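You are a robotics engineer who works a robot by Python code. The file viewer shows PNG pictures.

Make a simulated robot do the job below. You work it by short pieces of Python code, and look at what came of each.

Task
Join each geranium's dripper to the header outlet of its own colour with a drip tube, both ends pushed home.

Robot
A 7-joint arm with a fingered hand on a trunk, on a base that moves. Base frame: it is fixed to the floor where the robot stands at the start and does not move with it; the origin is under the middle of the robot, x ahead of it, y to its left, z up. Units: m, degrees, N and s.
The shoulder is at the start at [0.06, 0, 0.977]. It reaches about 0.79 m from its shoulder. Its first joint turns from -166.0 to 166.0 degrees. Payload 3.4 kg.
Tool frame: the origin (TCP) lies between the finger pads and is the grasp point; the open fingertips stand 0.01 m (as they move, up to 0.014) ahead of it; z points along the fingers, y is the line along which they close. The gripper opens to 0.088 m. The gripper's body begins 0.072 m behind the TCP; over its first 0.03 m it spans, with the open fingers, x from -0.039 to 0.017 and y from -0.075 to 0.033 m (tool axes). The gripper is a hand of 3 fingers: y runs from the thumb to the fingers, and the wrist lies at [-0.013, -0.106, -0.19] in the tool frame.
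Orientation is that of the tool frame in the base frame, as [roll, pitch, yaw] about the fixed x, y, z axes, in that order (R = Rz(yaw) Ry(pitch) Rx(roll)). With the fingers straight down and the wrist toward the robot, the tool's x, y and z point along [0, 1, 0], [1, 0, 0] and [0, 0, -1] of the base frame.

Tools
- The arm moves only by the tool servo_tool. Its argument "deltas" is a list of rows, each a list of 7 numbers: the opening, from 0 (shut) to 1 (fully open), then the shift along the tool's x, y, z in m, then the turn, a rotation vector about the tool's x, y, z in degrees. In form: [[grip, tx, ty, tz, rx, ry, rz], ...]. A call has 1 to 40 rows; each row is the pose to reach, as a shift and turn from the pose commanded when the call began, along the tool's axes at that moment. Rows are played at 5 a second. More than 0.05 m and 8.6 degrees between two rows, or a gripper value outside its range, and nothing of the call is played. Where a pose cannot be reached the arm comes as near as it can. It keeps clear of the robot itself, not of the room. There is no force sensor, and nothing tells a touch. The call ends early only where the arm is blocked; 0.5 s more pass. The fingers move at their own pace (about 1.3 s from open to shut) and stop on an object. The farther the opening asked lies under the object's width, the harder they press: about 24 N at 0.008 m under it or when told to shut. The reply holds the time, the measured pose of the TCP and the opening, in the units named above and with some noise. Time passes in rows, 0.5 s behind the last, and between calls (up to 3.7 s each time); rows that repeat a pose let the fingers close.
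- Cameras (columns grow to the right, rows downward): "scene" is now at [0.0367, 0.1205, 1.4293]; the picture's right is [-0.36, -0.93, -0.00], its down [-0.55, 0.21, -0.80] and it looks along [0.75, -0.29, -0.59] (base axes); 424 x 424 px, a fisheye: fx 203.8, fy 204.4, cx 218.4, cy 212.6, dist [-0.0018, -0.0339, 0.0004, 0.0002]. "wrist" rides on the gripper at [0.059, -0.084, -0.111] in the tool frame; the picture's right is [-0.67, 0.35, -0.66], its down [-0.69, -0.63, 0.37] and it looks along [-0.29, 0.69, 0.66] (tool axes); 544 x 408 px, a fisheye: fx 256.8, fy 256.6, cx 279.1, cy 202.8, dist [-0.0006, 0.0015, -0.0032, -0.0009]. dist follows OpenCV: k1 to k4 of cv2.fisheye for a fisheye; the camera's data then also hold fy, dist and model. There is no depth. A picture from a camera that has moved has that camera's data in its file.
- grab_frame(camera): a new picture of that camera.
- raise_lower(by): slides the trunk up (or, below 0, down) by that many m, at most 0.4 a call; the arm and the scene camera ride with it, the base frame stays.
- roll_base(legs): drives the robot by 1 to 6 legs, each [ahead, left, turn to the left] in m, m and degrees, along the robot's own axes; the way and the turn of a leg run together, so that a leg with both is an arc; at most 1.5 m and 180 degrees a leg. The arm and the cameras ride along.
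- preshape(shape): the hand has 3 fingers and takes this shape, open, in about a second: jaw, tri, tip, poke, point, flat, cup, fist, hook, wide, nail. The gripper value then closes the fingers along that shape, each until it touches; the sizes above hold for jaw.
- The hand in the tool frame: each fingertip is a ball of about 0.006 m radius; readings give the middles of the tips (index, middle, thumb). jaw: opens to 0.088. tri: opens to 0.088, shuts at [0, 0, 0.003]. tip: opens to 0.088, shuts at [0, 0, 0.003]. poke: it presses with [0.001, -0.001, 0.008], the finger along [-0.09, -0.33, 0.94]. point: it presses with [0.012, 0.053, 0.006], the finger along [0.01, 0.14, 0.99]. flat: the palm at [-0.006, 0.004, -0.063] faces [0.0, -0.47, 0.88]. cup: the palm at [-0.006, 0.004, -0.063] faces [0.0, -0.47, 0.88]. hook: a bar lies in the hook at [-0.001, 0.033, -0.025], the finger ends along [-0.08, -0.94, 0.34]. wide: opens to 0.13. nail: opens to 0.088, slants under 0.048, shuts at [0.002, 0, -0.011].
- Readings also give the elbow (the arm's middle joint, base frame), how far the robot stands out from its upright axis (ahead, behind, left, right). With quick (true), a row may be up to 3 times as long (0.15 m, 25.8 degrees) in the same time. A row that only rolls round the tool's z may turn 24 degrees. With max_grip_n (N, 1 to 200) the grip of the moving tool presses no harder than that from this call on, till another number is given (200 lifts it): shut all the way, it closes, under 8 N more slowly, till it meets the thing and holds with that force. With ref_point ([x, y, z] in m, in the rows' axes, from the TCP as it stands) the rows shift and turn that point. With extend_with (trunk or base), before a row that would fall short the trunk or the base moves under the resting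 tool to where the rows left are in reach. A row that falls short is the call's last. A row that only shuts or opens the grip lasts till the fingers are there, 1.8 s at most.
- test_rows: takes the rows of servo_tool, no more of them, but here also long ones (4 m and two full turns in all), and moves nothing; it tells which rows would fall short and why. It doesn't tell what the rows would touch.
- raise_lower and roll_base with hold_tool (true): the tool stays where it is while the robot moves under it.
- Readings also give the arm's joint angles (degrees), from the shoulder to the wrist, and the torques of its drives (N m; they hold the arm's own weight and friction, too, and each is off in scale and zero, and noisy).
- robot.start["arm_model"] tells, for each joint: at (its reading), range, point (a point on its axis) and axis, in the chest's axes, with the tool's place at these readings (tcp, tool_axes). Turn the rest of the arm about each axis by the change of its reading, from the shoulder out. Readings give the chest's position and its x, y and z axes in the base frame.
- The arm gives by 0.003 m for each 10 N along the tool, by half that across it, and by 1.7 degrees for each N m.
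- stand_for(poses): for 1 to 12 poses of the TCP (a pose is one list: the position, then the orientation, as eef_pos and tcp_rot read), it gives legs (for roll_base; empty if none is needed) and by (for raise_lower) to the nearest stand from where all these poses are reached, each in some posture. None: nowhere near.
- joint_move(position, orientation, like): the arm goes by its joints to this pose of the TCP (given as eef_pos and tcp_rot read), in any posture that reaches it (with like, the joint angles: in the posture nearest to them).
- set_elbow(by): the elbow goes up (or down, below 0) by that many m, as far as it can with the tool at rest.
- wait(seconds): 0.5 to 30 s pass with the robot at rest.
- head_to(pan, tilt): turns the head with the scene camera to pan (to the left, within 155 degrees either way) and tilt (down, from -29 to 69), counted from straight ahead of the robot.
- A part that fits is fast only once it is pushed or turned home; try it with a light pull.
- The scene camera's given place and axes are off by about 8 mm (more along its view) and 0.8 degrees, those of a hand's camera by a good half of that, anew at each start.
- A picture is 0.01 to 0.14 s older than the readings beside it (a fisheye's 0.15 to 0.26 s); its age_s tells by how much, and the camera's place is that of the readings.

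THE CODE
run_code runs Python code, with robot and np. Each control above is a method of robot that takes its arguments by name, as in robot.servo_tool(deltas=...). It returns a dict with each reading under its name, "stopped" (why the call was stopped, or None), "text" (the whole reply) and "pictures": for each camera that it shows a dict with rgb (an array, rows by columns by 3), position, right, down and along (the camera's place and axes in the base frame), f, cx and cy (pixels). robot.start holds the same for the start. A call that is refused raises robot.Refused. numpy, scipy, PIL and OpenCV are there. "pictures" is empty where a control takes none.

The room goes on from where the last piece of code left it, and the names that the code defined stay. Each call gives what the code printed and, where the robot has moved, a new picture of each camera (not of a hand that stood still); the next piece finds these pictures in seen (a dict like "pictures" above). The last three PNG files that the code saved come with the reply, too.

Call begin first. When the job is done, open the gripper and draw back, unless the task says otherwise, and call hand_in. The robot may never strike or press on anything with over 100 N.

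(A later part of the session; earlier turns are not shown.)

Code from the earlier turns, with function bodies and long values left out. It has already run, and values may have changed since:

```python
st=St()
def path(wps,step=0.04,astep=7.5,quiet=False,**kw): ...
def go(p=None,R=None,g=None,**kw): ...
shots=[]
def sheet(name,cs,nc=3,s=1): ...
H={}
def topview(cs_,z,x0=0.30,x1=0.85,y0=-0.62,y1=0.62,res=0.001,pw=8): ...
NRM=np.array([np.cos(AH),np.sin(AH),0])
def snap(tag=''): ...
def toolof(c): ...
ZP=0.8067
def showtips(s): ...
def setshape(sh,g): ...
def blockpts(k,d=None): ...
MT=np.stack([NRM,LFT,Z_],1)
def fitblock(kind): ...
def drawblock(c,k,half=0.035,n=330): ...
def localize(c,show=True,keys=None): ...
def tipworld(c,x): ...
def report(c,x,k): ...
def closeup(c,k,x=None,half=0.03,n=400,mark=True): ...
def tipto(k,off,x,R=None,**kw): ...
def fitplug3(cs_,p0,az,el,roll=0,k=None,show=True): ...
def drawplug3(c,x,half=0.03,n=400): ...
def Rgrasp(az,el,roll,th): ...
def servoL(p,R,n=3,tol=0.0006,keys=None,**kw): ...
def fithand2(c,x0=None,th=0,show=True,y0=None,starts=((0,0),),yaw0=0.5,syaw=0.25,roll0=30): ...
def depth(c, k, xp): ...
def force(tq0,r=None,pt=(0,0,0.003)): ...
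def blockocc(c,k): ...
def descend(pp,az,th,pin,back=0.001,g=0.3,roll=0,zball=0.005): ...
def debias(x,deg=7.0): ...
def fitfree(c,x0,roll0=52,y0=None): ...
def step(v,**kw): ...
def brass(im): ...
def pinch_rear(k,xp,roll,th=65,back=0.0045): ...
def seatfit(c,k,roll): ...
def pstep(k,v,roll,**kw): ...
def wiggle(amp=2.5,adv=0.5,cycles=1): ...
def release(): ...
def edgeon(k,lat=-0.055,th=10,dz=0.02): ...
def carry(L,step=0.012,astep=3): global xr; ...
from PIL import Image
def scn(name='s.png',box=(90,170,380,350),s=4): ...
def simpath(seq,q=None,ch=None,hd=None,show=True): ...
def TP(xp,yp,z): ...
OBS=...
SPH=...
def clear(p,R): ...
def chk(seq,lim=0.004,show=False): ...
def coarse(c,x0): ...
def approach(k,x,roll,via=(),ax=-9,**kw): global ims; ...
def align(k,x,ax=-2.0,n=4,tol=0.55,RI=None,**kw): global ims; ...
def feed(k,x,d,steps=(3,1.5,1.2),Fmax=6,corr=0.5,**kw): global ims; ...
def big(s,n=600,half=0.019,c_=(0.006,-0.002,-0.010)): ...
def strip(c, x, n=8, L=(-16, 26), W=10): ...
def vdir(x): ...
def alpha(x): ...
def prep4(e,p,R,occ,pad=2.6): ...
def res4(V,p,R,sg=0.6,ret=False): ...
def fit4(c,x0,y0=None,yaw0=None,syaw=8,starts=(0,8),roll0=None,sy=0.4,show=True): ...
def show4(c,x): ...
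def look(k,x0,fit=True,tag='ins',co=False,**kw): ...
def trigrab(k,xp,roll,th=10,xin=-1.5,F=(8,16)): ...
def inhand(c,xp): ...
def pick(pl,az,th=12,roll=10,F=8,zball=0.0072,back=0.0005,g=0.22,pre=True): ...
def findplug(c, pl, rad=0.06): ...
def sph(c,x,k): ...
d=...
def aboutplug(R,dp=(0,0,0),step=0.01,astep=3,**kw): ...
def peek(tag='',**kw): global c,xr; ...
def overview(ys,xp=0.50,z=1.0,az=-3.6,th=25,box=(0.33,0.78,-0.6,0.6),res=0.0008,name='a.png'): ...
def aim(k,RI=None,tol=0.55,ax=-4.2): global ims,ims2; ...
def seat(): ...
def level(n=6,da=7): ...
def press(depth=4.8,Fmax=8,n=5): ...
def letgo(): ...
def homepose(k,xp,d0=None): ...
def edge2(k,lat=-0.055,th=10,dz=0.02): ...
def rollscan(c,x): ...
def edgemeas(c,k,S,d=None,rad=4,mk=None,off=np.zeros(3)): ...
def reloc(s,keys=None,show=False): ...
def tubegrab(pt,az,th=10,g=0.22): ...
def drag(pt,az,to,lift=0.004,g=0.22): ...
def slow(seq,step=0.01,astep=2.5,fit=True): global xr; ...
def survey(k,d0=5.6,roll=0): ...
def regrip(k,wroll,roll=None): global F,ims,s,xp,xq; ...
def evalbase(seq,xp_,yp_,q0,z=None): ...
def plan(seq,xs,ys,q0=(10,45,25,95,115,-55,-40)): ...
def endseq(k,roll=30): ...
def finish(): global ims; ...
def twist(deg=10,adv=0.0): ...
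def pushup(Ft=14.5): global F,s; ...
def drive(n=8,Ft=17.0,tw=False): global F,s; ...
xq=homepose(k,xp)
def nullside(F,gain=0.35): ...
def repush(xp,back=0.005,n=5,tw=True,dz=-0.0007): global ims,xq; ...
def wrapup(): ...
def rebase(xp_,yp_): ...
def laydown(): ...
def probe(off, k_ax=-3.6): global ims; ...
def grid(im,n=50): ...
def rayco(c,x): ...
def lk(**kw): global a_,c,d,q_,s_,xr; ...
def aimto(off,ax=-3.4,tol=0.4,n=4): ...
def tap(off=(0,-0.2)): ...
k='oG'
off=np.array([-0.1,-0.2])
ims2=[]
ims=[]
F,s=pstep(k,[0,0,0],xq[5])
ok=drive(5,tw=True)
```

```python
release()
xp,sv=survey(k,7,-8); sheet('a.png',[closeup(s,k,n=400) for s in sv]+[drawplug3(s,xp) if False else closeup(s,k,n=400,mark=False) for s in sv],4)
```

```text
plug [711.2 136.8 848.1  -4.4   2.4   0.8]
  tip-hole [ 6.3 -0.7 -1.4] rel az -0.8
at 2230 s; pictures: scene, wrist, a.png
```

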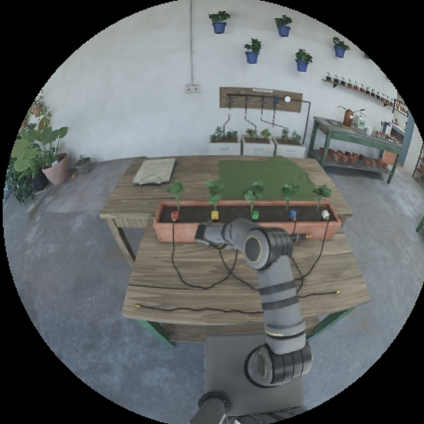

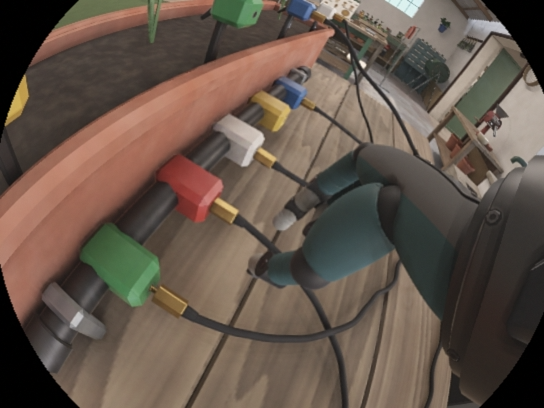

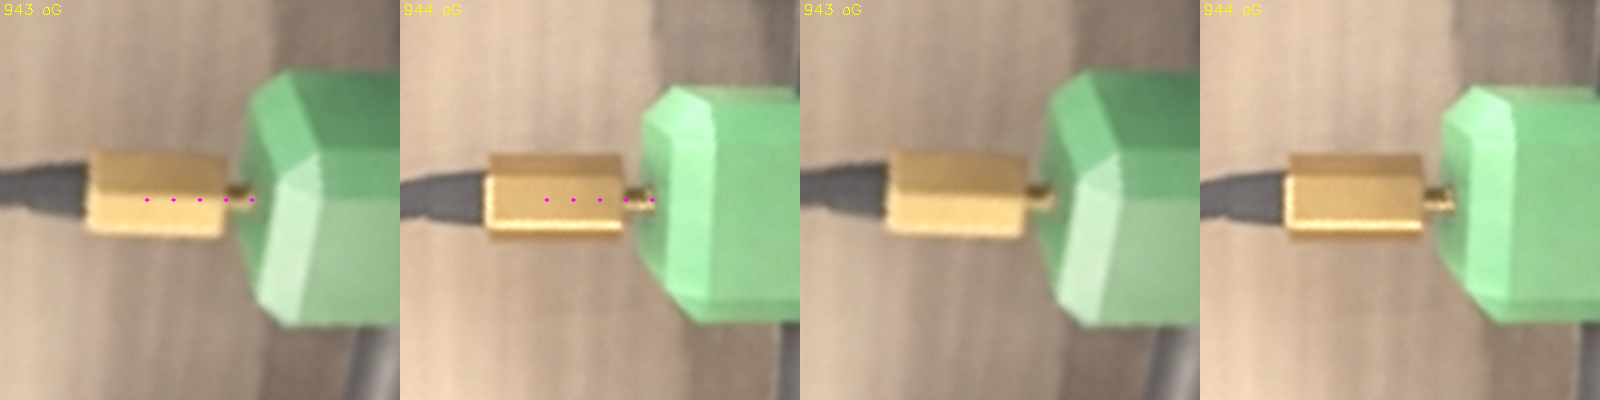

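```python
ok=repush(xp,n=4); print(ok); sheet('a.png',ims,5)
```

```text
roll 30.755113065999318
  servo err [-0.2 -2.2  3.1] [-0.47  0.35 -0.39]
  servo err [ 0.4  0.6 -1.1] [-0.04 -0.13  0.11]
  servo err [ 0.3  0.4 -0.3] [ 0.   -0.03  0.12]
grip w 0.0114 tool [[0.3, 9.3, 2.6], [-6.8, -2.6, -48.9], [0.0, -10.5, 1.6]] wz [44.0, 63.2, 54.2]
grip w 0.0084 tool [[0.7, 8.1, 3.8], [-6.8, -2.0, -50.4], [0.6, -10.4, 2.3]] wz [44.7, 63.6, 54.6]
F [ 1.   0.  -0.9]
950 [2.0, -0.0, -0.0] depth,yaw [ 6.5 -3.8] moved [ 0.3 -0.1 -0. ] F [ 3.8 -0.5 -1.1] [[0.7, 8.1, 3.8], [0.6, -10.4, 2.3]]
951 [2.0, 0.04, 0.39] depth,yaw [ 6.3 -4.1] moved [ 0.4  0.2 -0. ] F [ 6.7  1.1 -1.1] [[0.7, 8.1, 3.8], [0.6, -10.4, 2.3]]
952 [2.0, -0.06, 0.4] depth,yaw [ 6.1 -4.4] moved [1.  0.2 0.2] F [10.2  1.3  0.1] [[0.7, 8.1, 3.8], [-0.3, -8.9, 1.4]]
953 [2.0, -0.09, -0.09] depth,yaw [ 6.3 -4.1] moved [ 1.3 -0.1  0. ] F [12.5  0.  -1.1] [[0.7, 8.1, 3.8], [-1.2, -8.8, 2.1]]
954 [1.5, 0.04, 0.38] depth,yaw [ 6.5 -4.6] moved [ 2.   0.1 -0.1] F [16.2  0.9 -1.9] [[0.7, 8.1, 3.8], [-1.2, -8.8, 2.1]]
955 [0, 0, 0] depth,yaw [ 6.9 -2.3] moved [ 2.8 -0.4  0.6] F [15.1  0.5 -1.8] [[1.5, 8.1, 1.8], [-0.5, -8.8, 0.7]]
956 [0, 0, 0] depth,yaw [ 8.  -2.5] moved [ 4.3 -0.5  1.2] F [12.7  1.3 -2.1] [[2.0, 7.7, 2.6], [-2.6, -8.4, 1.2]]
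957 [0, 0, 0] depth,yaw [ 8.7 -2.6] moved [ 5.3 -0.3  1.7] F [15.1  2.4 -0.1] [[1.6, 9.4, 2.0], [-3.0, -9.5, 1.2]]
958 [0, 0, 0] depth,yaw [ 9.8 -3.3] moved [ 7.2 -0.4  1.2] F [12.9  2.3 -0.9] [[1.1, 7.9, 1.4], [-3.0, -9.5, 1.2]]
False
at 2261 s; pictures: scene, wrist, a.png
```

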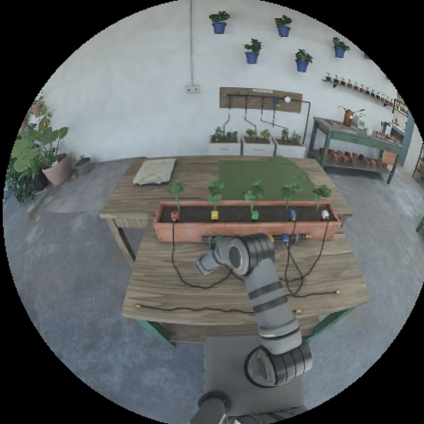

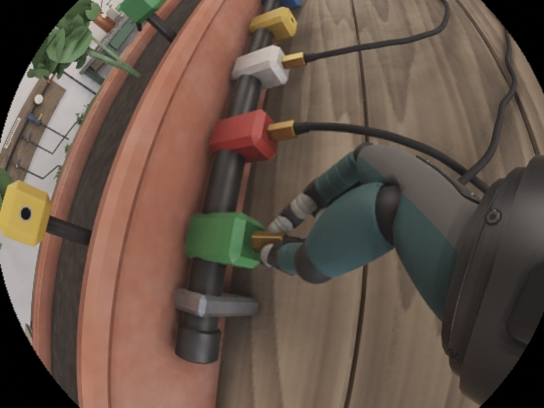

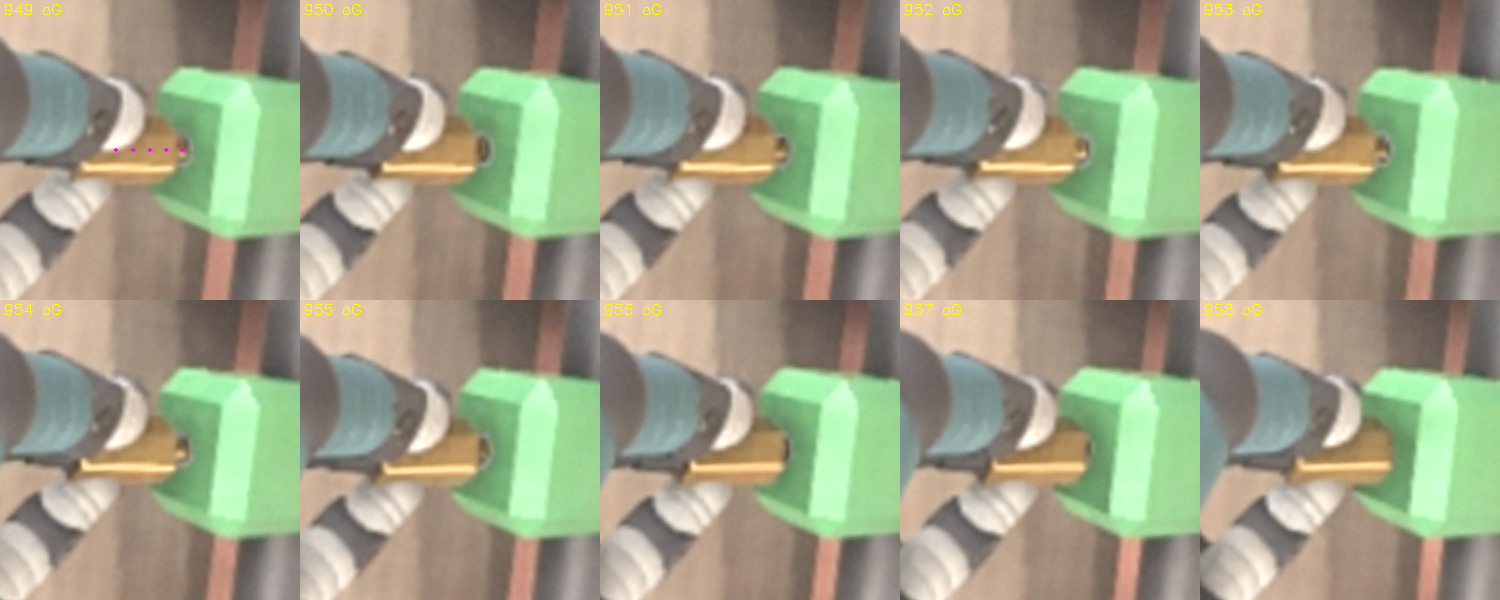

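```python
ims=[]; step([0,-0.7,0]); ok=drive(4,tw=True); print(ok); sheet('a.png',ims,4)
```

```text
959 [0, 0, 0] depth,yaw [10.5 -2.6] moved [ 8.3 -0.7  1.3] F [15.5  1.5 -1.7] [[1.1, 7.9, 1.4], [-3.0, -9.5, 1.2]]
960 [0, 0, 0] depth,yaw [11.1 -1.6] moved [ 9.5 -1.   2. ] F [12.4  2.6 -1.7] [[1.1, 7.9, 1.4], [-4.4, -8.5, 1.9]]
961 [0, 0, 0] depth,yaw [11.1 -3. ] moved [ 9.9 -1.   1.8] F [15.5  3.2 -2. ] [[1.1, 6.7, 1.5], [-5.4, -10.8, 1.1]]
962 [0, 0, 0] depth,yaw [11.3 -2.7] moved [11.2 -1.4  2. ] F [13.7  4.1 -3.5] [[1.1, 7.3, 1.0], [-7.0, -10.3, 0.5]]
False
at 2275 s; pictures: scene, wrist, a.png
```

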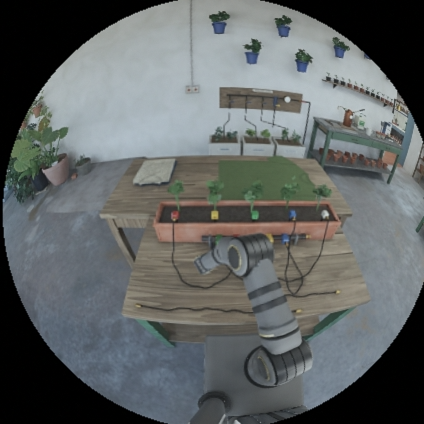

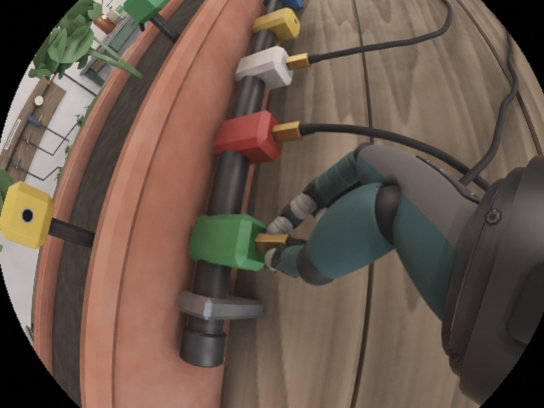

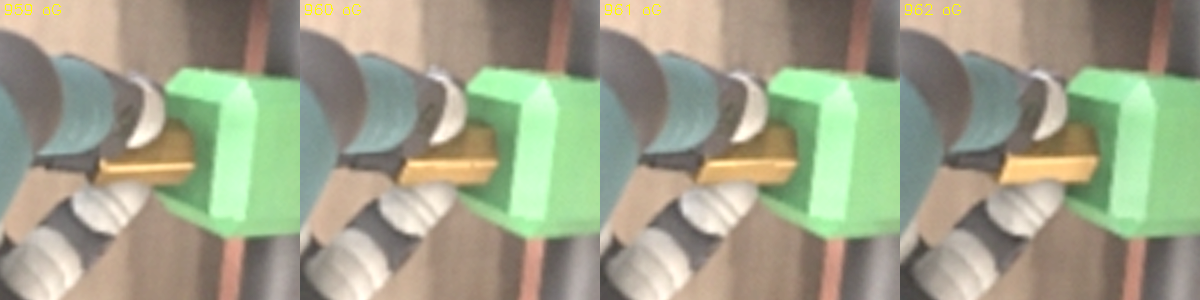

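```python
release(); go(H[k]-0.06*NRM+[0,0,0.06],Rgrasp(-3.6,0,0,30),quiet=True)
c,im=edge2(k,lat=-0.04,dz=0.035); Image.fromarray(im).save('b.png')
```

```text
cam ax mm -2.0 dist 0.159
at 2282 s; pictures: scene, wrist, b.png
```

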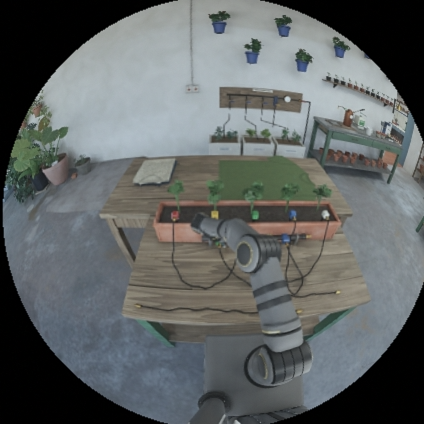

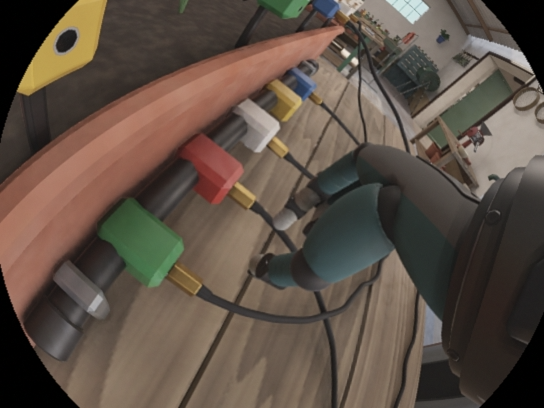

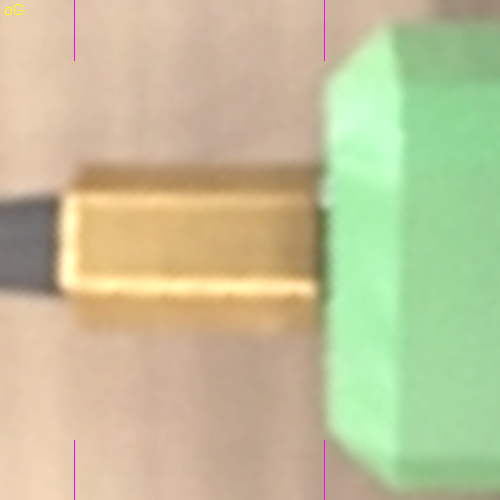

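```python
xp,sv=survey(k,10.4,-8); Image.fromarray(np.hstack([drawplug3(s,xp) for s in sv])).save('b.png')
ok=repush(xp,back=0.0055,n=3); print(ok); sheet('a.png',ims,5)
```

```text
plug [716.  136.5 848.6  -2.3   5.4 -28.8]
  tip-hole [11.   0.   0.2] rel az 1.3
roll 1.222492039913135
  servo err [-2.4  0.3  2.6] [ 0.04  0.14 -0.09]
  servo err [ 1.1  0.1 -0.9] [-0.01  0.05 -0.06]
  servo err [ 0.5 -0.4 -0.3] [-0.03  0.05 -0.02]
grip w 0.012 tool [[1.2, 9.0, 1.7], [-7.2, -1.2, -48.5], [0.1, -10.9, 1.6]] wz [50.5, 64.4, 50.0]
grip w 0.0092 tool [[1.4, 7.6, 3.0], [-7.2, -1.2, -48.5], [1.2, -9.9, 2.5]] wz [49.9, 64.1, 50.4]
F [ 0.6 -0.8  0.3]
971 [2.0, -0.0, -0.0] depth,yaw [10.4 -3.8] moved [ 0.4 -0.2  0.5] F [ 3.3 -1.5  0.8] [[1.5, 8.0, 1.9], [0.0, -10.1, 2.3]]
972 [2.0, 0.07, -0.41] depth,yaw [10.5 -4.6] moved [1.  0.  0.5] F [ 7.  -0.  -0.5] [[2.0, 8.3, 2.3], [-0.1, -10.0, 1.5]]
973 [2.0, -0.02, 0.04] depth,yaw [10.4 -4.6] moved [1.3 0.2 0.5] F [10.5  0.  -0.8] [[2.0, 8.3, 2.3], [-0.1, -10.0, 1.5]]
974 [2.0, -0.06, 0.14] depth,yaw [10.6 -4.4] moved [ 2.1 -0.   0.7] F [14.9 -1.1 -1.1] [[0.7, 8.8, 2.6], [-1.5, -9.5, 1.9]]
975 [0, 0, 0] depth,yaw [ 9.9 -3.7] moved [2.4 0.2 0.6] F [15.5 -0.6 -3.8] [[1.8, 7.6, 2.4], [-1.0, -8.4, 1.0]]
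976 [0, 0, 0] depth,yaw [10.7 -1.7] moved [ 4.1 -0.4  1.7] F [15.   0.5 -4.3] [[1.8, 7.6, 2.4], [-4.0, -9.0, 1.0]]
977 [0, 0, 0] depth,yaw [10.6 -2.7] moved [ 4.6 -0.9  1.5] F [15.9  0.5 -4. ] [[2.0, 6.7, 2.8], [-5.0, -9.8, 1.1]]
False
at 2311 s; pictures: scene, wrist, b.png, a.png
```

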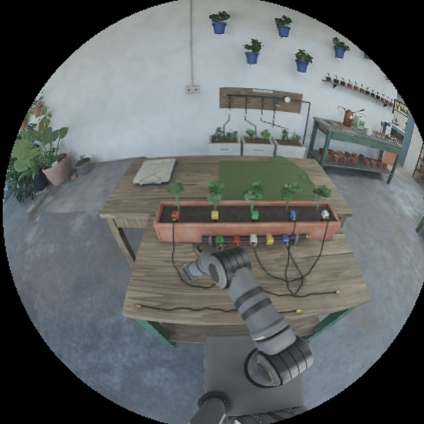

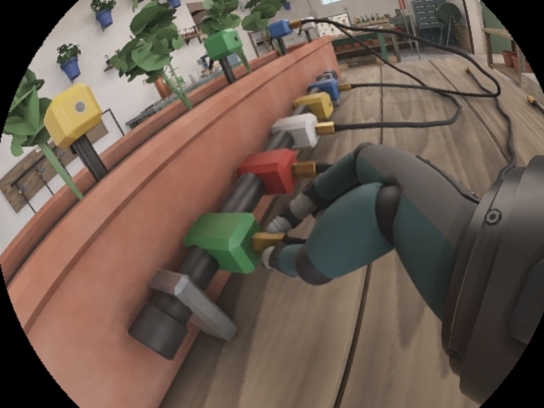

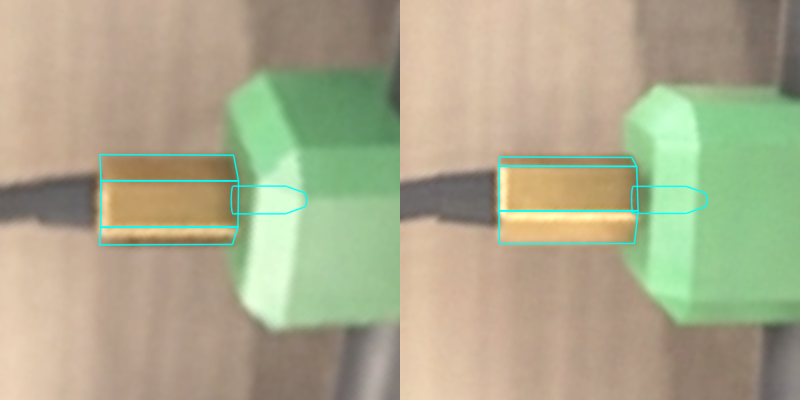

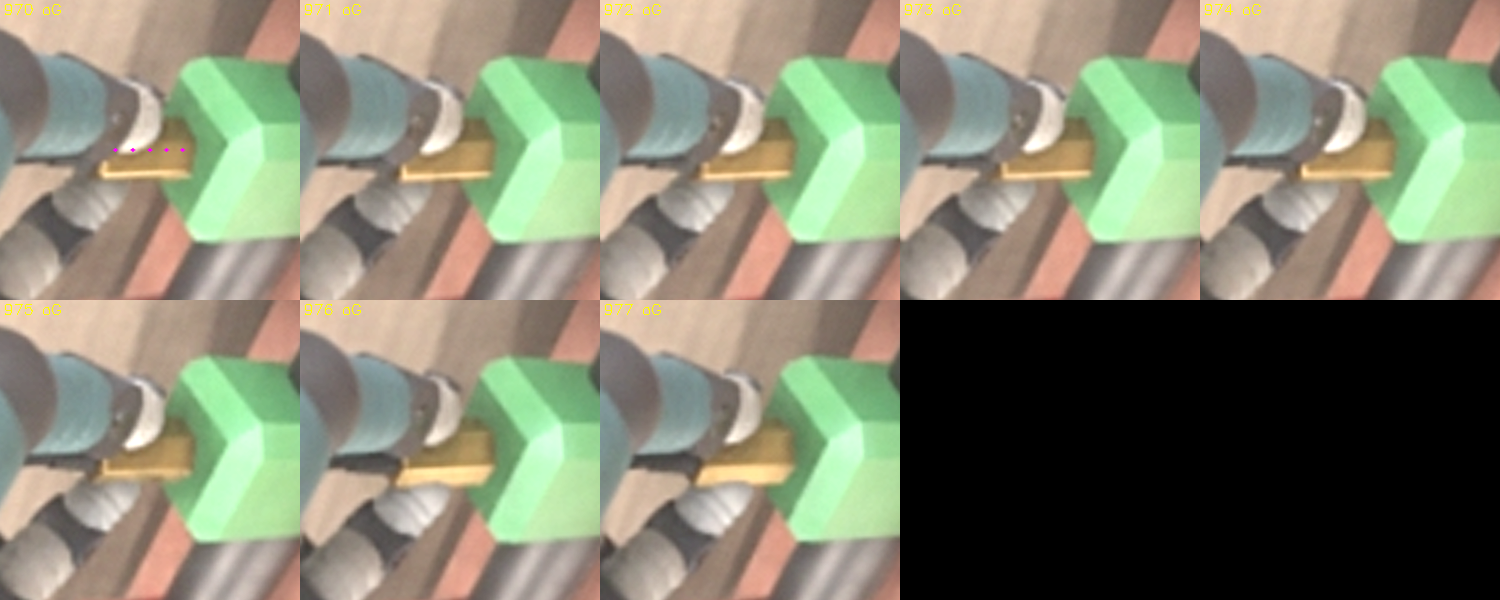

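```python
release(); go(H[k]-0.06*NRM+[0,0,0.06],Rgrasp(-3.6,0,0,30),quiet=True)
c,im=edge2(k,lat=-0.04,dz=0.035); c,im2=edge2(k,lat=-0.02,dz=0.03); c,im3=edge2('oR',lat=-0.02,dz=0.03); Image.fromarray(np.hstack([im,im2,im3])).save('b.png')
```

```text
cam ax mm 1.4 dist 0.161
cam ax mm -1.9 dist 0.163
cam ax mm 0.8 dist 0.162
at 2320 s; pictures: scene, wrist, b.png
```

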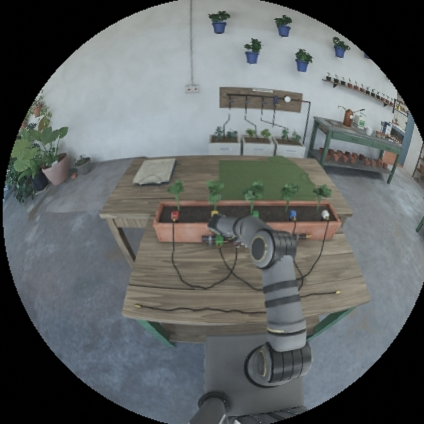

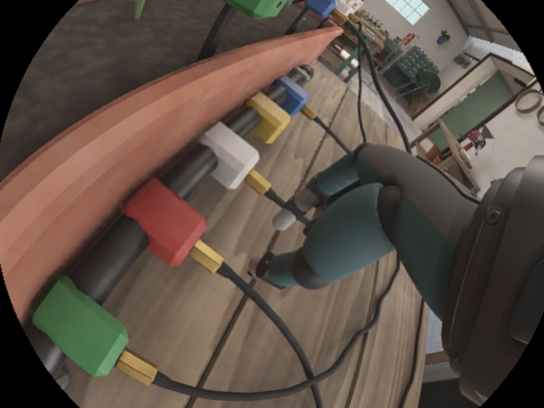

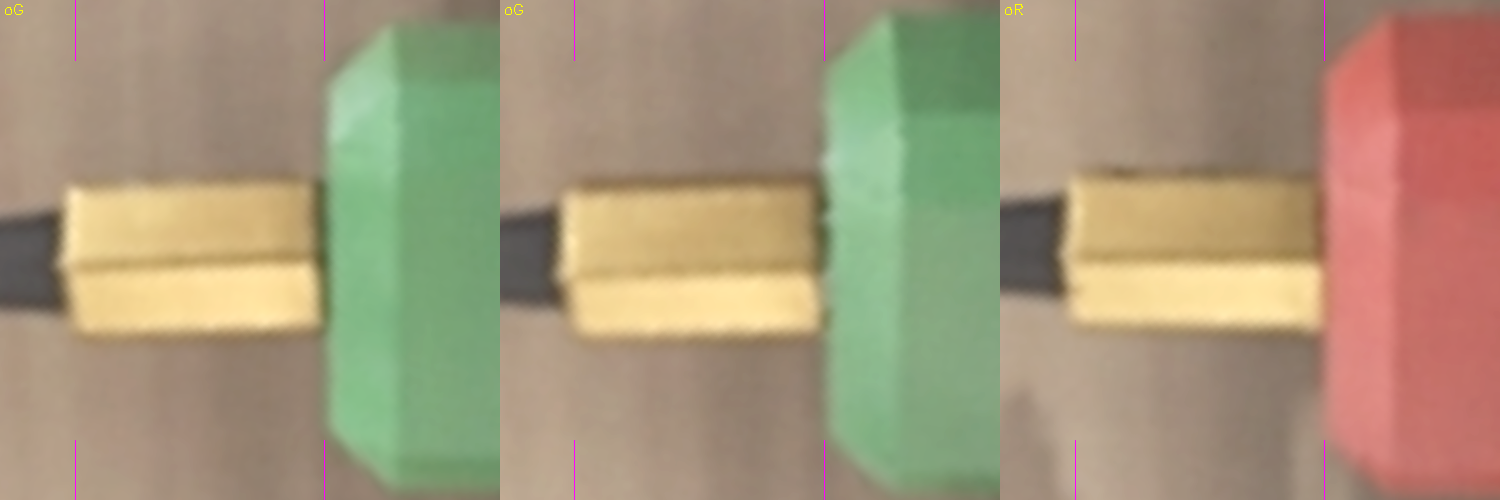

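```python
print(SPH); print(OBS)
k='oG'
for th,roll in ((65,40),(78,40),(85,45)):
    Rg=Rgrasp(-3.6,0,roll,th); p=H[k]-0.027*NRM; print(th,roll,clear(p,Rg),((p+Rg@np.array([-0.013,-0.106,-0.19]))@MT).round(3),((p+Rg@np.array([-0.039,0.033,-0.072]))@MT).round(3),((p+Rg@np.array([-0.039,-0.075,-0.1]))@MT).round(3))
    simpath([(H[k]-0.06*NRM+[0,0,0.05],Rgrasp(-3.6,0,roll/2,45)),(p,Rg)])
```

```text
[('cam', [0.057, -0.089, -0.11], 0.02), ('palm', [-0.011, 0.01, -0.087], 0.03), ('palm', [-0.011, -0.05, -0.087], 0.03), ('hand', [-0.012, -0.07, -0.135], 0.04), ('wrist', [-0.013, -0.106, -0.19], 0.05), ('thumb', [0, -0.035, -0.04], 0.014), ('index', [0.005, 0.03, -0.04], 0.012)]
[('planter', [0.755, -0.43, 0.8], [0.93, 0.47, 0.93]), ('header', [0.716, -0.26, 0.8], [0.755, 0.29, 0.866]), ('dR', [0.766, np.float64(0.36715088670552576), 0.93], [0.81, np.float64(0.3951508867055258), 0.984]), ('fdR', [0.81, np.float64(0.3311508867055258), 0.98], [0.93, np.float64(0.43115088670552576), 1.12]), ('dY', [0.766, np.float64(0.18746568942090036), 0.93], [0.81, np.float64(0.21546568942090039), 0.984]), ('fdY', [0.81, np.float64(0.15146568942090038), 0.98], [0.93, np.float64(0.25146568942090036), 1.12]), ('dG', [0.766, np.float64(0.007679270872680348), 0.93], [0.81, np.float64(0.03567927087268035), 0.984]), ('fdG', [0.81, np.float64(-0.028320729127319654), 0.98], [0.93, np.float64(0.07167927087268035), 1.12]), ('dB', [0.766, np.float64(-0.17224743308179624), 0.93], [0.81, np.float64(-0.14424743308179622), 0.984]), ('fdB', [0.81, np.float64(-0.20824743308179622), 0.98], [0.93, np.float64(-0.10824743308179623), 1.12]), ('dW', [0.766, np.float64(-0.35225545459551816), 0.93], [0.81, np.float64(-0.32425545459551813), 0.984]), ('fdW', [0.81, np.float64(-0.38825545459551813), 0.98], [0.93, np.float64(-0.28825545459551816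), 1.12])]
65 40 (np.float64(0.04928685404820045), 'index/header') [0.511 0.219 0.971] [0.607 0.159 0.825] [0.582 0.235 0.904]
[0.666 0.14  0.9  ] margin 44.9 err mm 0.0 [-11.  45.  22. 102.  93. -50.  27.]
[0.699 0.138 0.85 ] margin 44.8 err mm 0.0 [-13.  57.  16.  99.  64. -45.  77.]
78 40 (np.float64(0.0532339794507012), 'index/header') [0.5   0.246 0.939] [0.61  0.171 0.811] [0.583 0.25  0.885]
[0.666 0.14  0.9  ] margin 44.9 err mm 0.0 [-11.  45.  22. 102.  93. -50.  27.]
[0.699 0.138 0.85 ] margin 44.6 err mm 0.0 [-19.  63.  14.  94.  64. -57.  88.]
85 45 (np.float64(0.05399955675852329), 'thumb/header') [0.498 0.254 0.928] [0.614 0.181 0.804] [0.586 0.256 0.882]
[0.666 0.14  0.9  ] margin 43.9 err mm 0.0 [-10.  44.  22. 103.  93. -47.  28.]
[0.699 0.138 0.85 ] margin 43.5 err mm 0.0 [-20.  66.  14.  92.  63. -60.  97.]
at 2320 s; pictures: none, as the robot has not moved
```

```python
def bootgrip(k,roll=35,th=66,back=0.0155,depth=10.6,dz=-0.0005,Fg=14):
    global ims
    pp=H[k]+(depth-21)/1e3*NRM+[0,0,dz]; Rg=Rgrasp(-3.6,0,roll,th)
    p_=H[k]-0.065*NRM+[0,0,0.05]; chk([(p_,Rgrasp(-3.6,0,roll/2,45)),(H[k]-0.022*NRM,Rg)],0.0)
    go(p_,Rgrasp(-3.6,0,roll/2,45),quiet=True)
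    if st.last['shape']!='tip': setshape('tip',0.25)
    pg=pp-back*NRM-Rg@np.array([0.0003,-0.0007,0.0025]); upv=Rgrasp(-3.6,0,roll,0)[:,2]*-1
    go(pg+0.035*upv-0.01*NRM,Rg,0.25,quiet=True); servoL(pg+0.014*upv,Rg,n=1); s0=servoL(pg,Rg,n=3,step=0.005,tol=0.0008)
    go(g=0.12,quiet=True); st.tq0=st.last['joint torques']
    path([(st.p,st.R,0.0)]*2,max_grip_n=6,quiet=True); a=snap('grip'); localize(a,False); showtips(a); ims=[closeup(s0,k,n=300),closeup(a,k,n=300)]
    path([(st.p,st.R,0.0)]*2,max_grip_n=Fg,quiet=True); a=snap('grip'); localize(a,False); showtips(a); print('F',force(st.tq0)[0].round(1)); ims.append(closeup(a,k,n=300))
    st.pa=toolof(a)[0]
def bstep(v,roll=0):
    global F,s
    step(v); c=snap('push'); localize(c,False); F=force(st.tq0)[0]; s=seatfit(c,k,roll); T_=c['tips']*1e3
    print(c['id'],v,'depth,yaw',s[:2].round(1),'moved',((toolof(c)[0]-st.pa)@MT*1e3).round(1),'F',F.round(1),T_[[0,2]].round(1).tolist(),c['w'])
    ims.append(closeup(c,k,n=300,mark=False))
bootgrip('oG'); sheet('a.png',ims,3)
```

```text
servo err [0.7 0.3 0.1] [0.21 0.02 0.09]
  servo err [ 0.4 -0.   0.5] [0.16 0.08 0.11]
grip w 0.0001 tool [[1.7, 7.0, 4.9], [-6.8, -3.1, -48.1], [-0.1, -7.8, 3.2]] wz [46.0, 63.1, 53.7]
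grip w 0.0001 tool [[0.4, 6.1, 3.6], [-8.2, -1.8, -49.3], [-2.1, -8.5, 3.4]] wz [46.4, 62.2, 53.0]
F [ 2.4  2.  -1.4]
at 2330 s; pictures: scene, wrist, a.png
```

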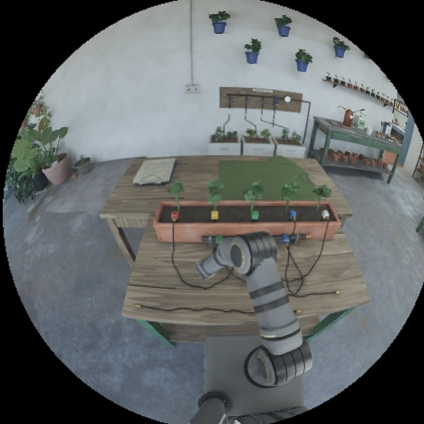

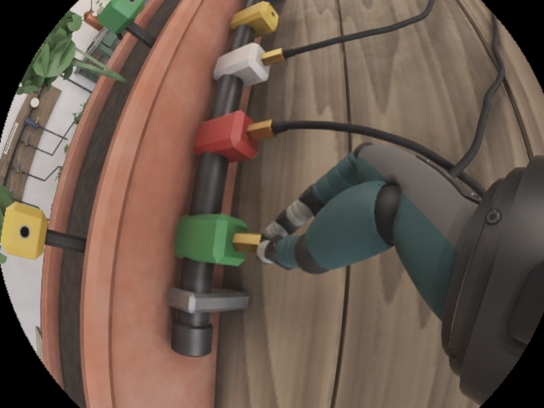

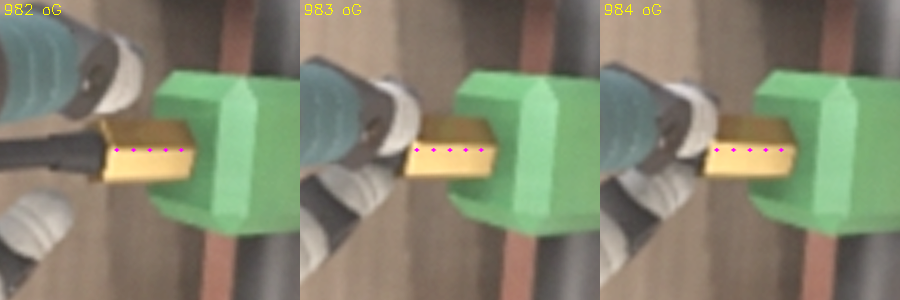

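```python
ims=[]; F=force(st.tq0)[0]
for i in range(8):
    bstep([2,float(np.clip(-0.3*F[1],-0.7,0.7)),float(np.clip(-0.3*F[2],-0.7,0.7))],roll=10)
    if F[0]>22 or abs(shots[-1]['tips'][2,0])>0.007 or (toolof(shots[-1])[0]-st.pa)@NRM>0.008: break
sheet('a.png',ims,4)
```

```text
985 [2, -0.6063203320622906, 0.406040193004127] depth,yaw [10.2 -2.2] moved [ 0.  -0.4  0.4] F [5.1 1.  0.2] [[0.4, 6.1, 3.6], [-2.1, -8.5, 3.4]] 0.0001
986 [2, -0.3127255015032548, -0.04868461890519097] depth,yaw [10.1 -1.5] moved [ 0.3 -0.6  0.1] F [ 7.2  0.7 -0.7] [[0.4, 6.1, 3.6], [-2.1, -8.5, 3.4]] 0.0001
987 [2, -0.22311609336785865, 0.22098633091379974] depth,yaw [10.2 -1.2] moved [ 1.  -0.8 -0.1] F [11.1  0.9 -1.8] [[0.4, 6.1, 3.6], [-2.1, -8.5, 3.4]] 0.0001
988 [2, -0.25845449423920996, 0.5450606275255615] depth,yaw [10.2 -0.8] moved [ 1.6 -1.1  0.4] F [14.5  1.2 -0.9] [[0.4, 6.1, 3.6], [-2.1, -6.6, 3.2]] 0.0001
989 [2, -0.3551879978972886, 0.25606535878088754] depth,yaw [10.2 -0.8] moved [ 1.9 -1.1  0.8] F [17.4  2.3 -0.8] [[0.4, 6.1, 3.6], [-2.1, -6.6, 3.2]] 0.0001
990 [2, -0.6966053340685503, 0.2294244300987866] depth,yaw [10.3 -0.9] moved [ 2.2 -1.4  0.8] F [22.2  1.8 -2.8] [[0.4, 6.1, 3.6], [-2.1, -6.6, 3.2]] 0.0001
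at 2336 s; pictures: scene, wrist, a.png
```

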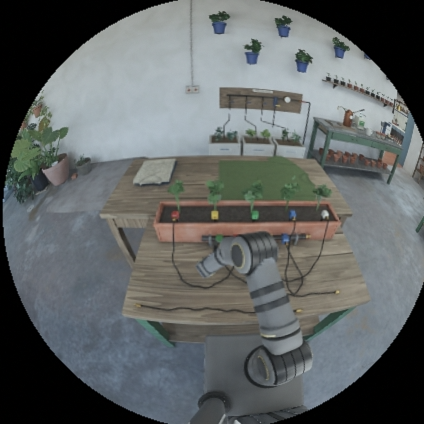

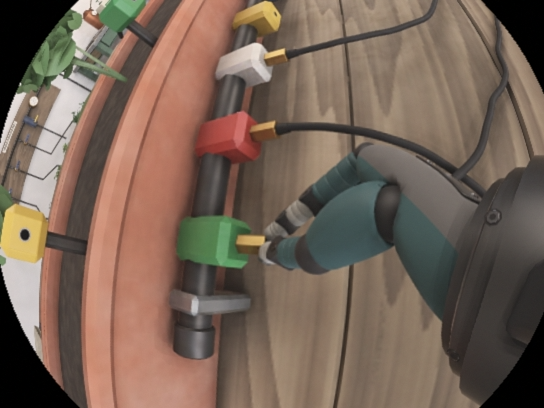

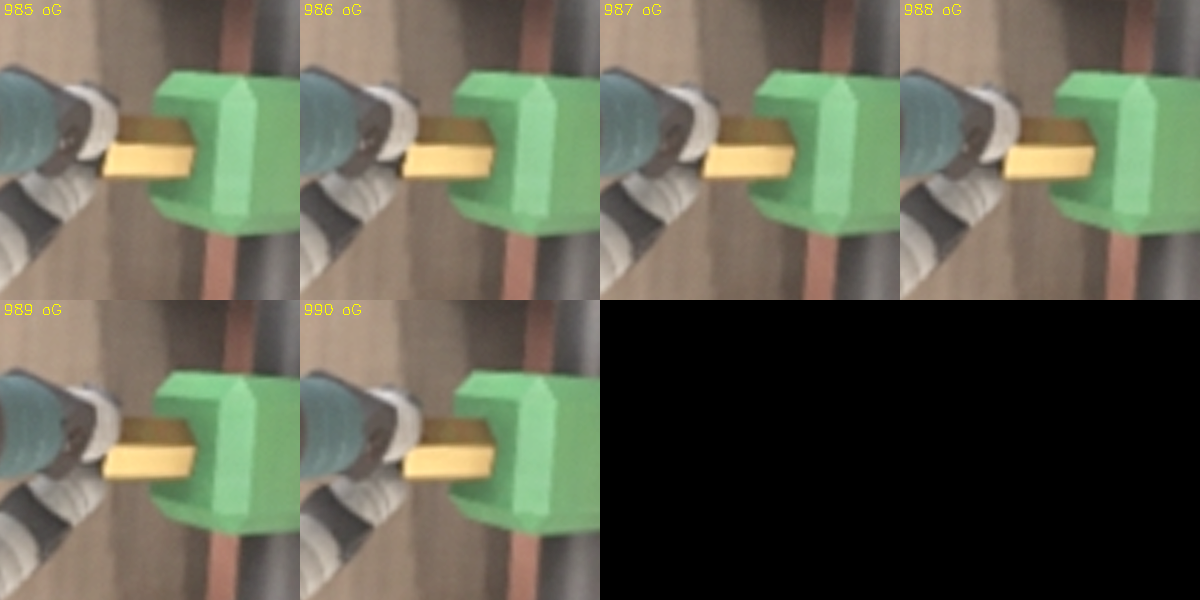

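```python
ims=[]
for i in range(4):
    bstep([1.8,float(np.clip(-0.3*F[1],-0.7,0.7)),float(np.clip(-0.3*F[2],-0.7,0.7))],roll=10)
    if F[0]>29 or abs(shots[-1]['tips'][2,0])>0.007 or (toolof(shots[-1])[0]-st.pa)@NRM>0.008: break
if abs(shots[-1]['tips'][2,0])<0.005:
    wiggle(2.0,0); bstep([0,0,0],roll=10)
sheet('a.png',ims,4)
```

```text
991 [1.8, -0.545567432104183, 0.7] depth,yaw [10.5 -0.7] moved [ 2.8 -1.9  1.3] F [25.   2.1 -3.1] [[1.4, 5.1, 4.1], [-3.2, -7.8, 2.8]] 0.0001
992 [1.8, -0.6434104030142844, 0.7] depth,yaw [10.7 -0.2] moved [ 3.1 -2.3  1.8] F [29.4  2.2 -2.8] [[1.4, 5.1, 4.1], [-3.2, -7.8, 2.8]] 0.0001
993 [0, 0, 0] depth,yaw [11.   0.8] moved [ 3.7 -3.2  2.6] F [28.6  3.2 -4.3] [[0.6, 4.1, 3.8], [-4.3, -7.9, 2.7]] 0.0001
at 2341 s; pictures: scene, wrist, a.png
```

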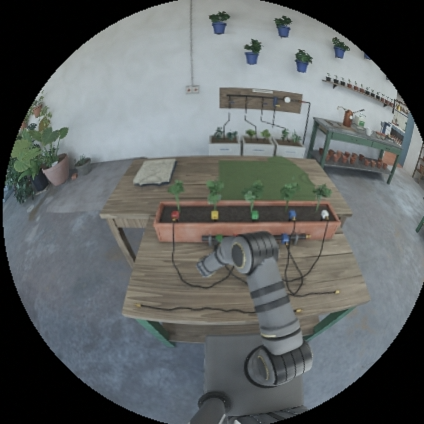

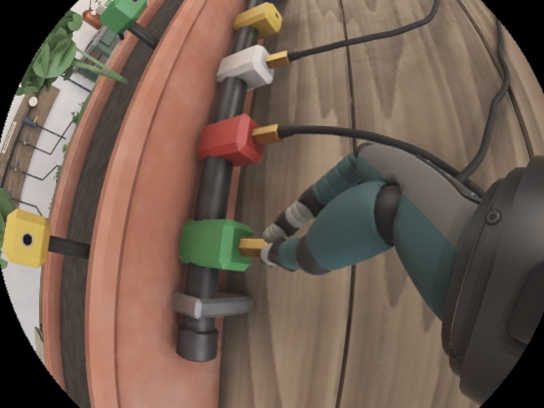

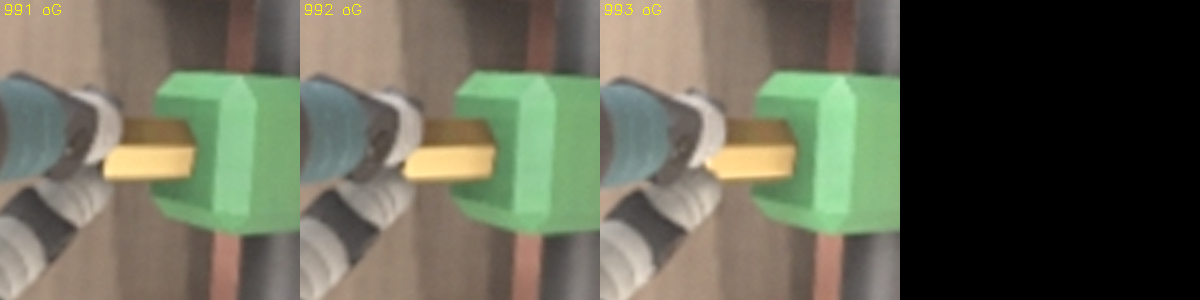

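```python
def bootrelease():
    F=force(st.tq0)[0]
    for i in range(4):
        if F[0]<4: break
        step([-min(F[0]*0.33,7),0.4,-0.3]); robot.wait(seconds=0.5); F=force(st.tq0)[0]; print('unload',F.round(1))
    go(g=0.27,max_grip_n=200,quiet=True)
    upv=np.cross(st.R[:,1],NRM); upv*=np.sign(upv[2]); go(st.p+0.025*upv-0.008*NRM,step=0.01,quiet=True)
bootrelease(); go(H[k]-0.06*NRM+[0,0,0.06],Rgrasp(-3.6,0,0,30),quiet=True)
c,im=edge2(k,lat=-0.04,dz=0.035); c,im2=edge2(k,lat=-0.02,dz=0.03); Image.fromarray(np.hstack([im,im2,im3])).save('b.png')
```

```text
unload [14.1  2.3 -0.8]
unload [ 5.5  1.7 -0.7]
unload [ 1.4  1.9 -1.9]
cam ax mm -0.1 dist 0.16
cam ax mm 0.0 dist 0.162
at 2351 s; pictures: scene, wrist, b.png
```

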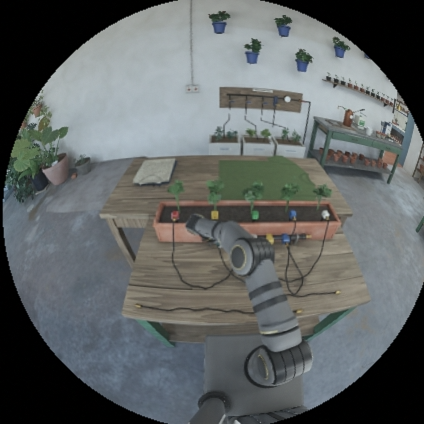

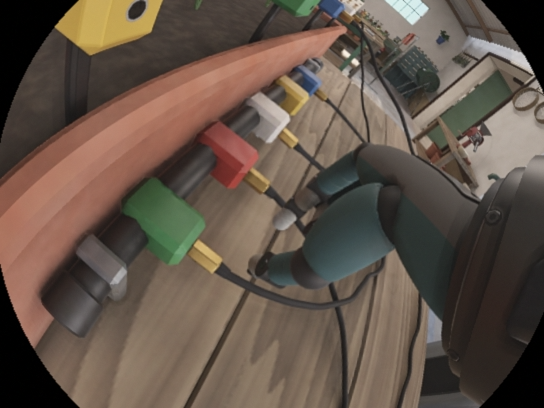

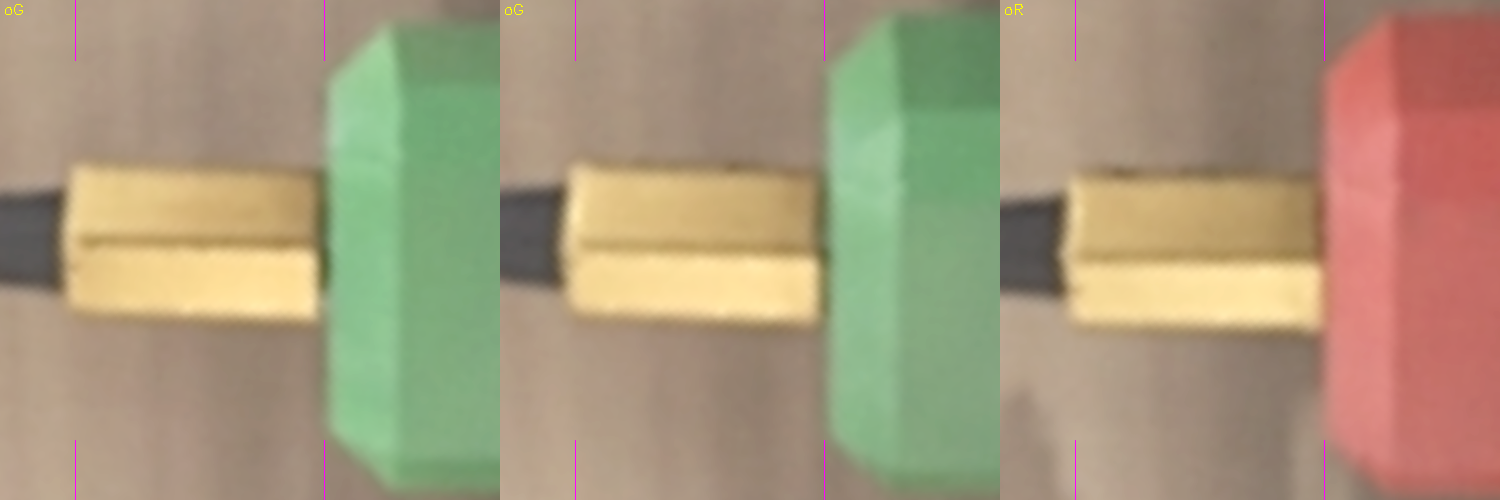

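```python
seq=[(TP(0.63,0.14,0.93),Rgrasp(-3.6,0,0,15)),(TP(0.55,0.06,0.96),Rgrasp(-3.6,0,0,15))]; chk(seq,0.0,True)
for p,R in seq: go(p,R,quiet=True)
sq=[(np.array([0.373,-0.124,0.857]),Rgrasp(-92,0,0,12)),(np.array([0.372,-0.164,0.795]),Rgrasp(-92,0,10,12)),(TP(0.43,-0.10,0.825),Rgrasp(-50,0,10,12)),(TP(0.53,-0.06,0.83),Rgrasp(-15,0,10,12))]+endseq('oY')
plan(sq,[0.10],[-0.12,-0.06,0.0,0.04],q0=(10,45,25,110,147,-60,28))
scn(box=(110,190,380,340))
```

```text
clearance 49.1 cam/dY
0.1 -0.12 (10, 41, np.float64(0.1)) j4 [121, 127, 127, 113, 59, 86, 102] j6 [-65, -45, -52, -54, -70, -65, -44]
0.1 -0.06 (14, 37, np.float64(0.1)) j4 [123, 127, 130, 118, 65, 92, 105] j6 [-64, -44, -47, -48, -66, -58, -44]
0.1 0.0 (16, 33, np.float64(0.1)) j4 [123, 125, 131, 120, 67, 96, 106] j6 [-64, -44, -44, -43, -62, -52, -42]
0.1 0.04 (17, 29, np.float64(0.1)) j4 [121, 121, 130, 121, 67, 96, 106] j6 [-64, -45, -42, -40, -59, -48, -41]
at 2353 s; pictures: scene, wrist, s.png
```

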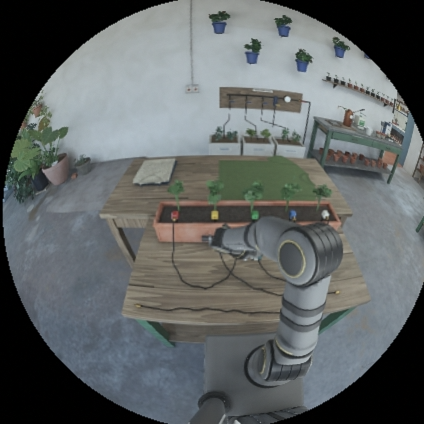

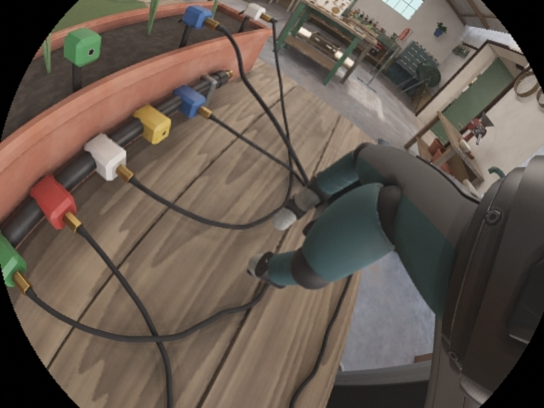

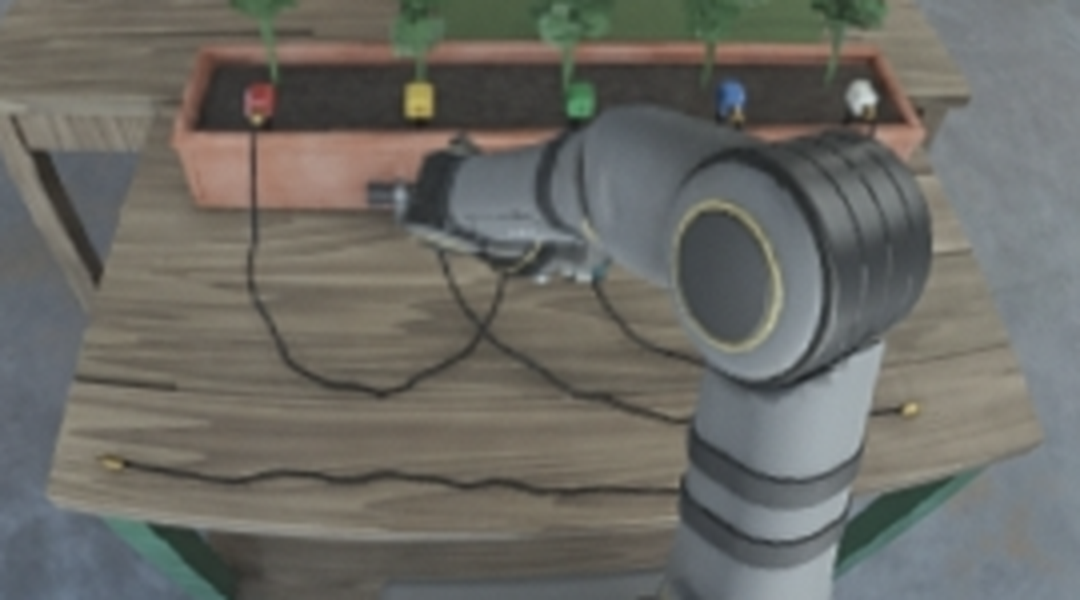

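```python
setshape('nail',0.25); st.dp=np.zeros(3); st.dR=np.eye(3)
sq=[(np.array([0.45,-0.06,0.95]),Rgrasp(-50,0,0,12)),(np.array([0.373,-0.115,0.875]),Rgrasp(-92,0,0,12))]; o=simpath(sq); assert min(a[0] for a in o)>3
for p,R in sq: go(p,R,0.22,quiet=True)
cA=snap('look'); pl,az=findplug(cA,[0.372,-0.164],0.04); print(pl,az)
Image.fromarray(topview([cA],ZP-0.002,0.32,0.50,-0.28,-0.04,0.0003)).save('a.png')
```

```text
[ 0.45 -0.06  0.95] margin 23.2 err mm 0.0 [ 16.  21.  25. 122. 141. -72.  -7.]
[ 0.373 -0.115  0.875] margin 11.9 err mm 0.0 [ 26.  33.  14. 122. 152. -65.  11.]
[([0.373, -0.164], -96, 522)]
[ 0.3733 -0.1637  0.8067] -96.28080663399862
at 2360 s; pictures: scene, wrist, a.png
```

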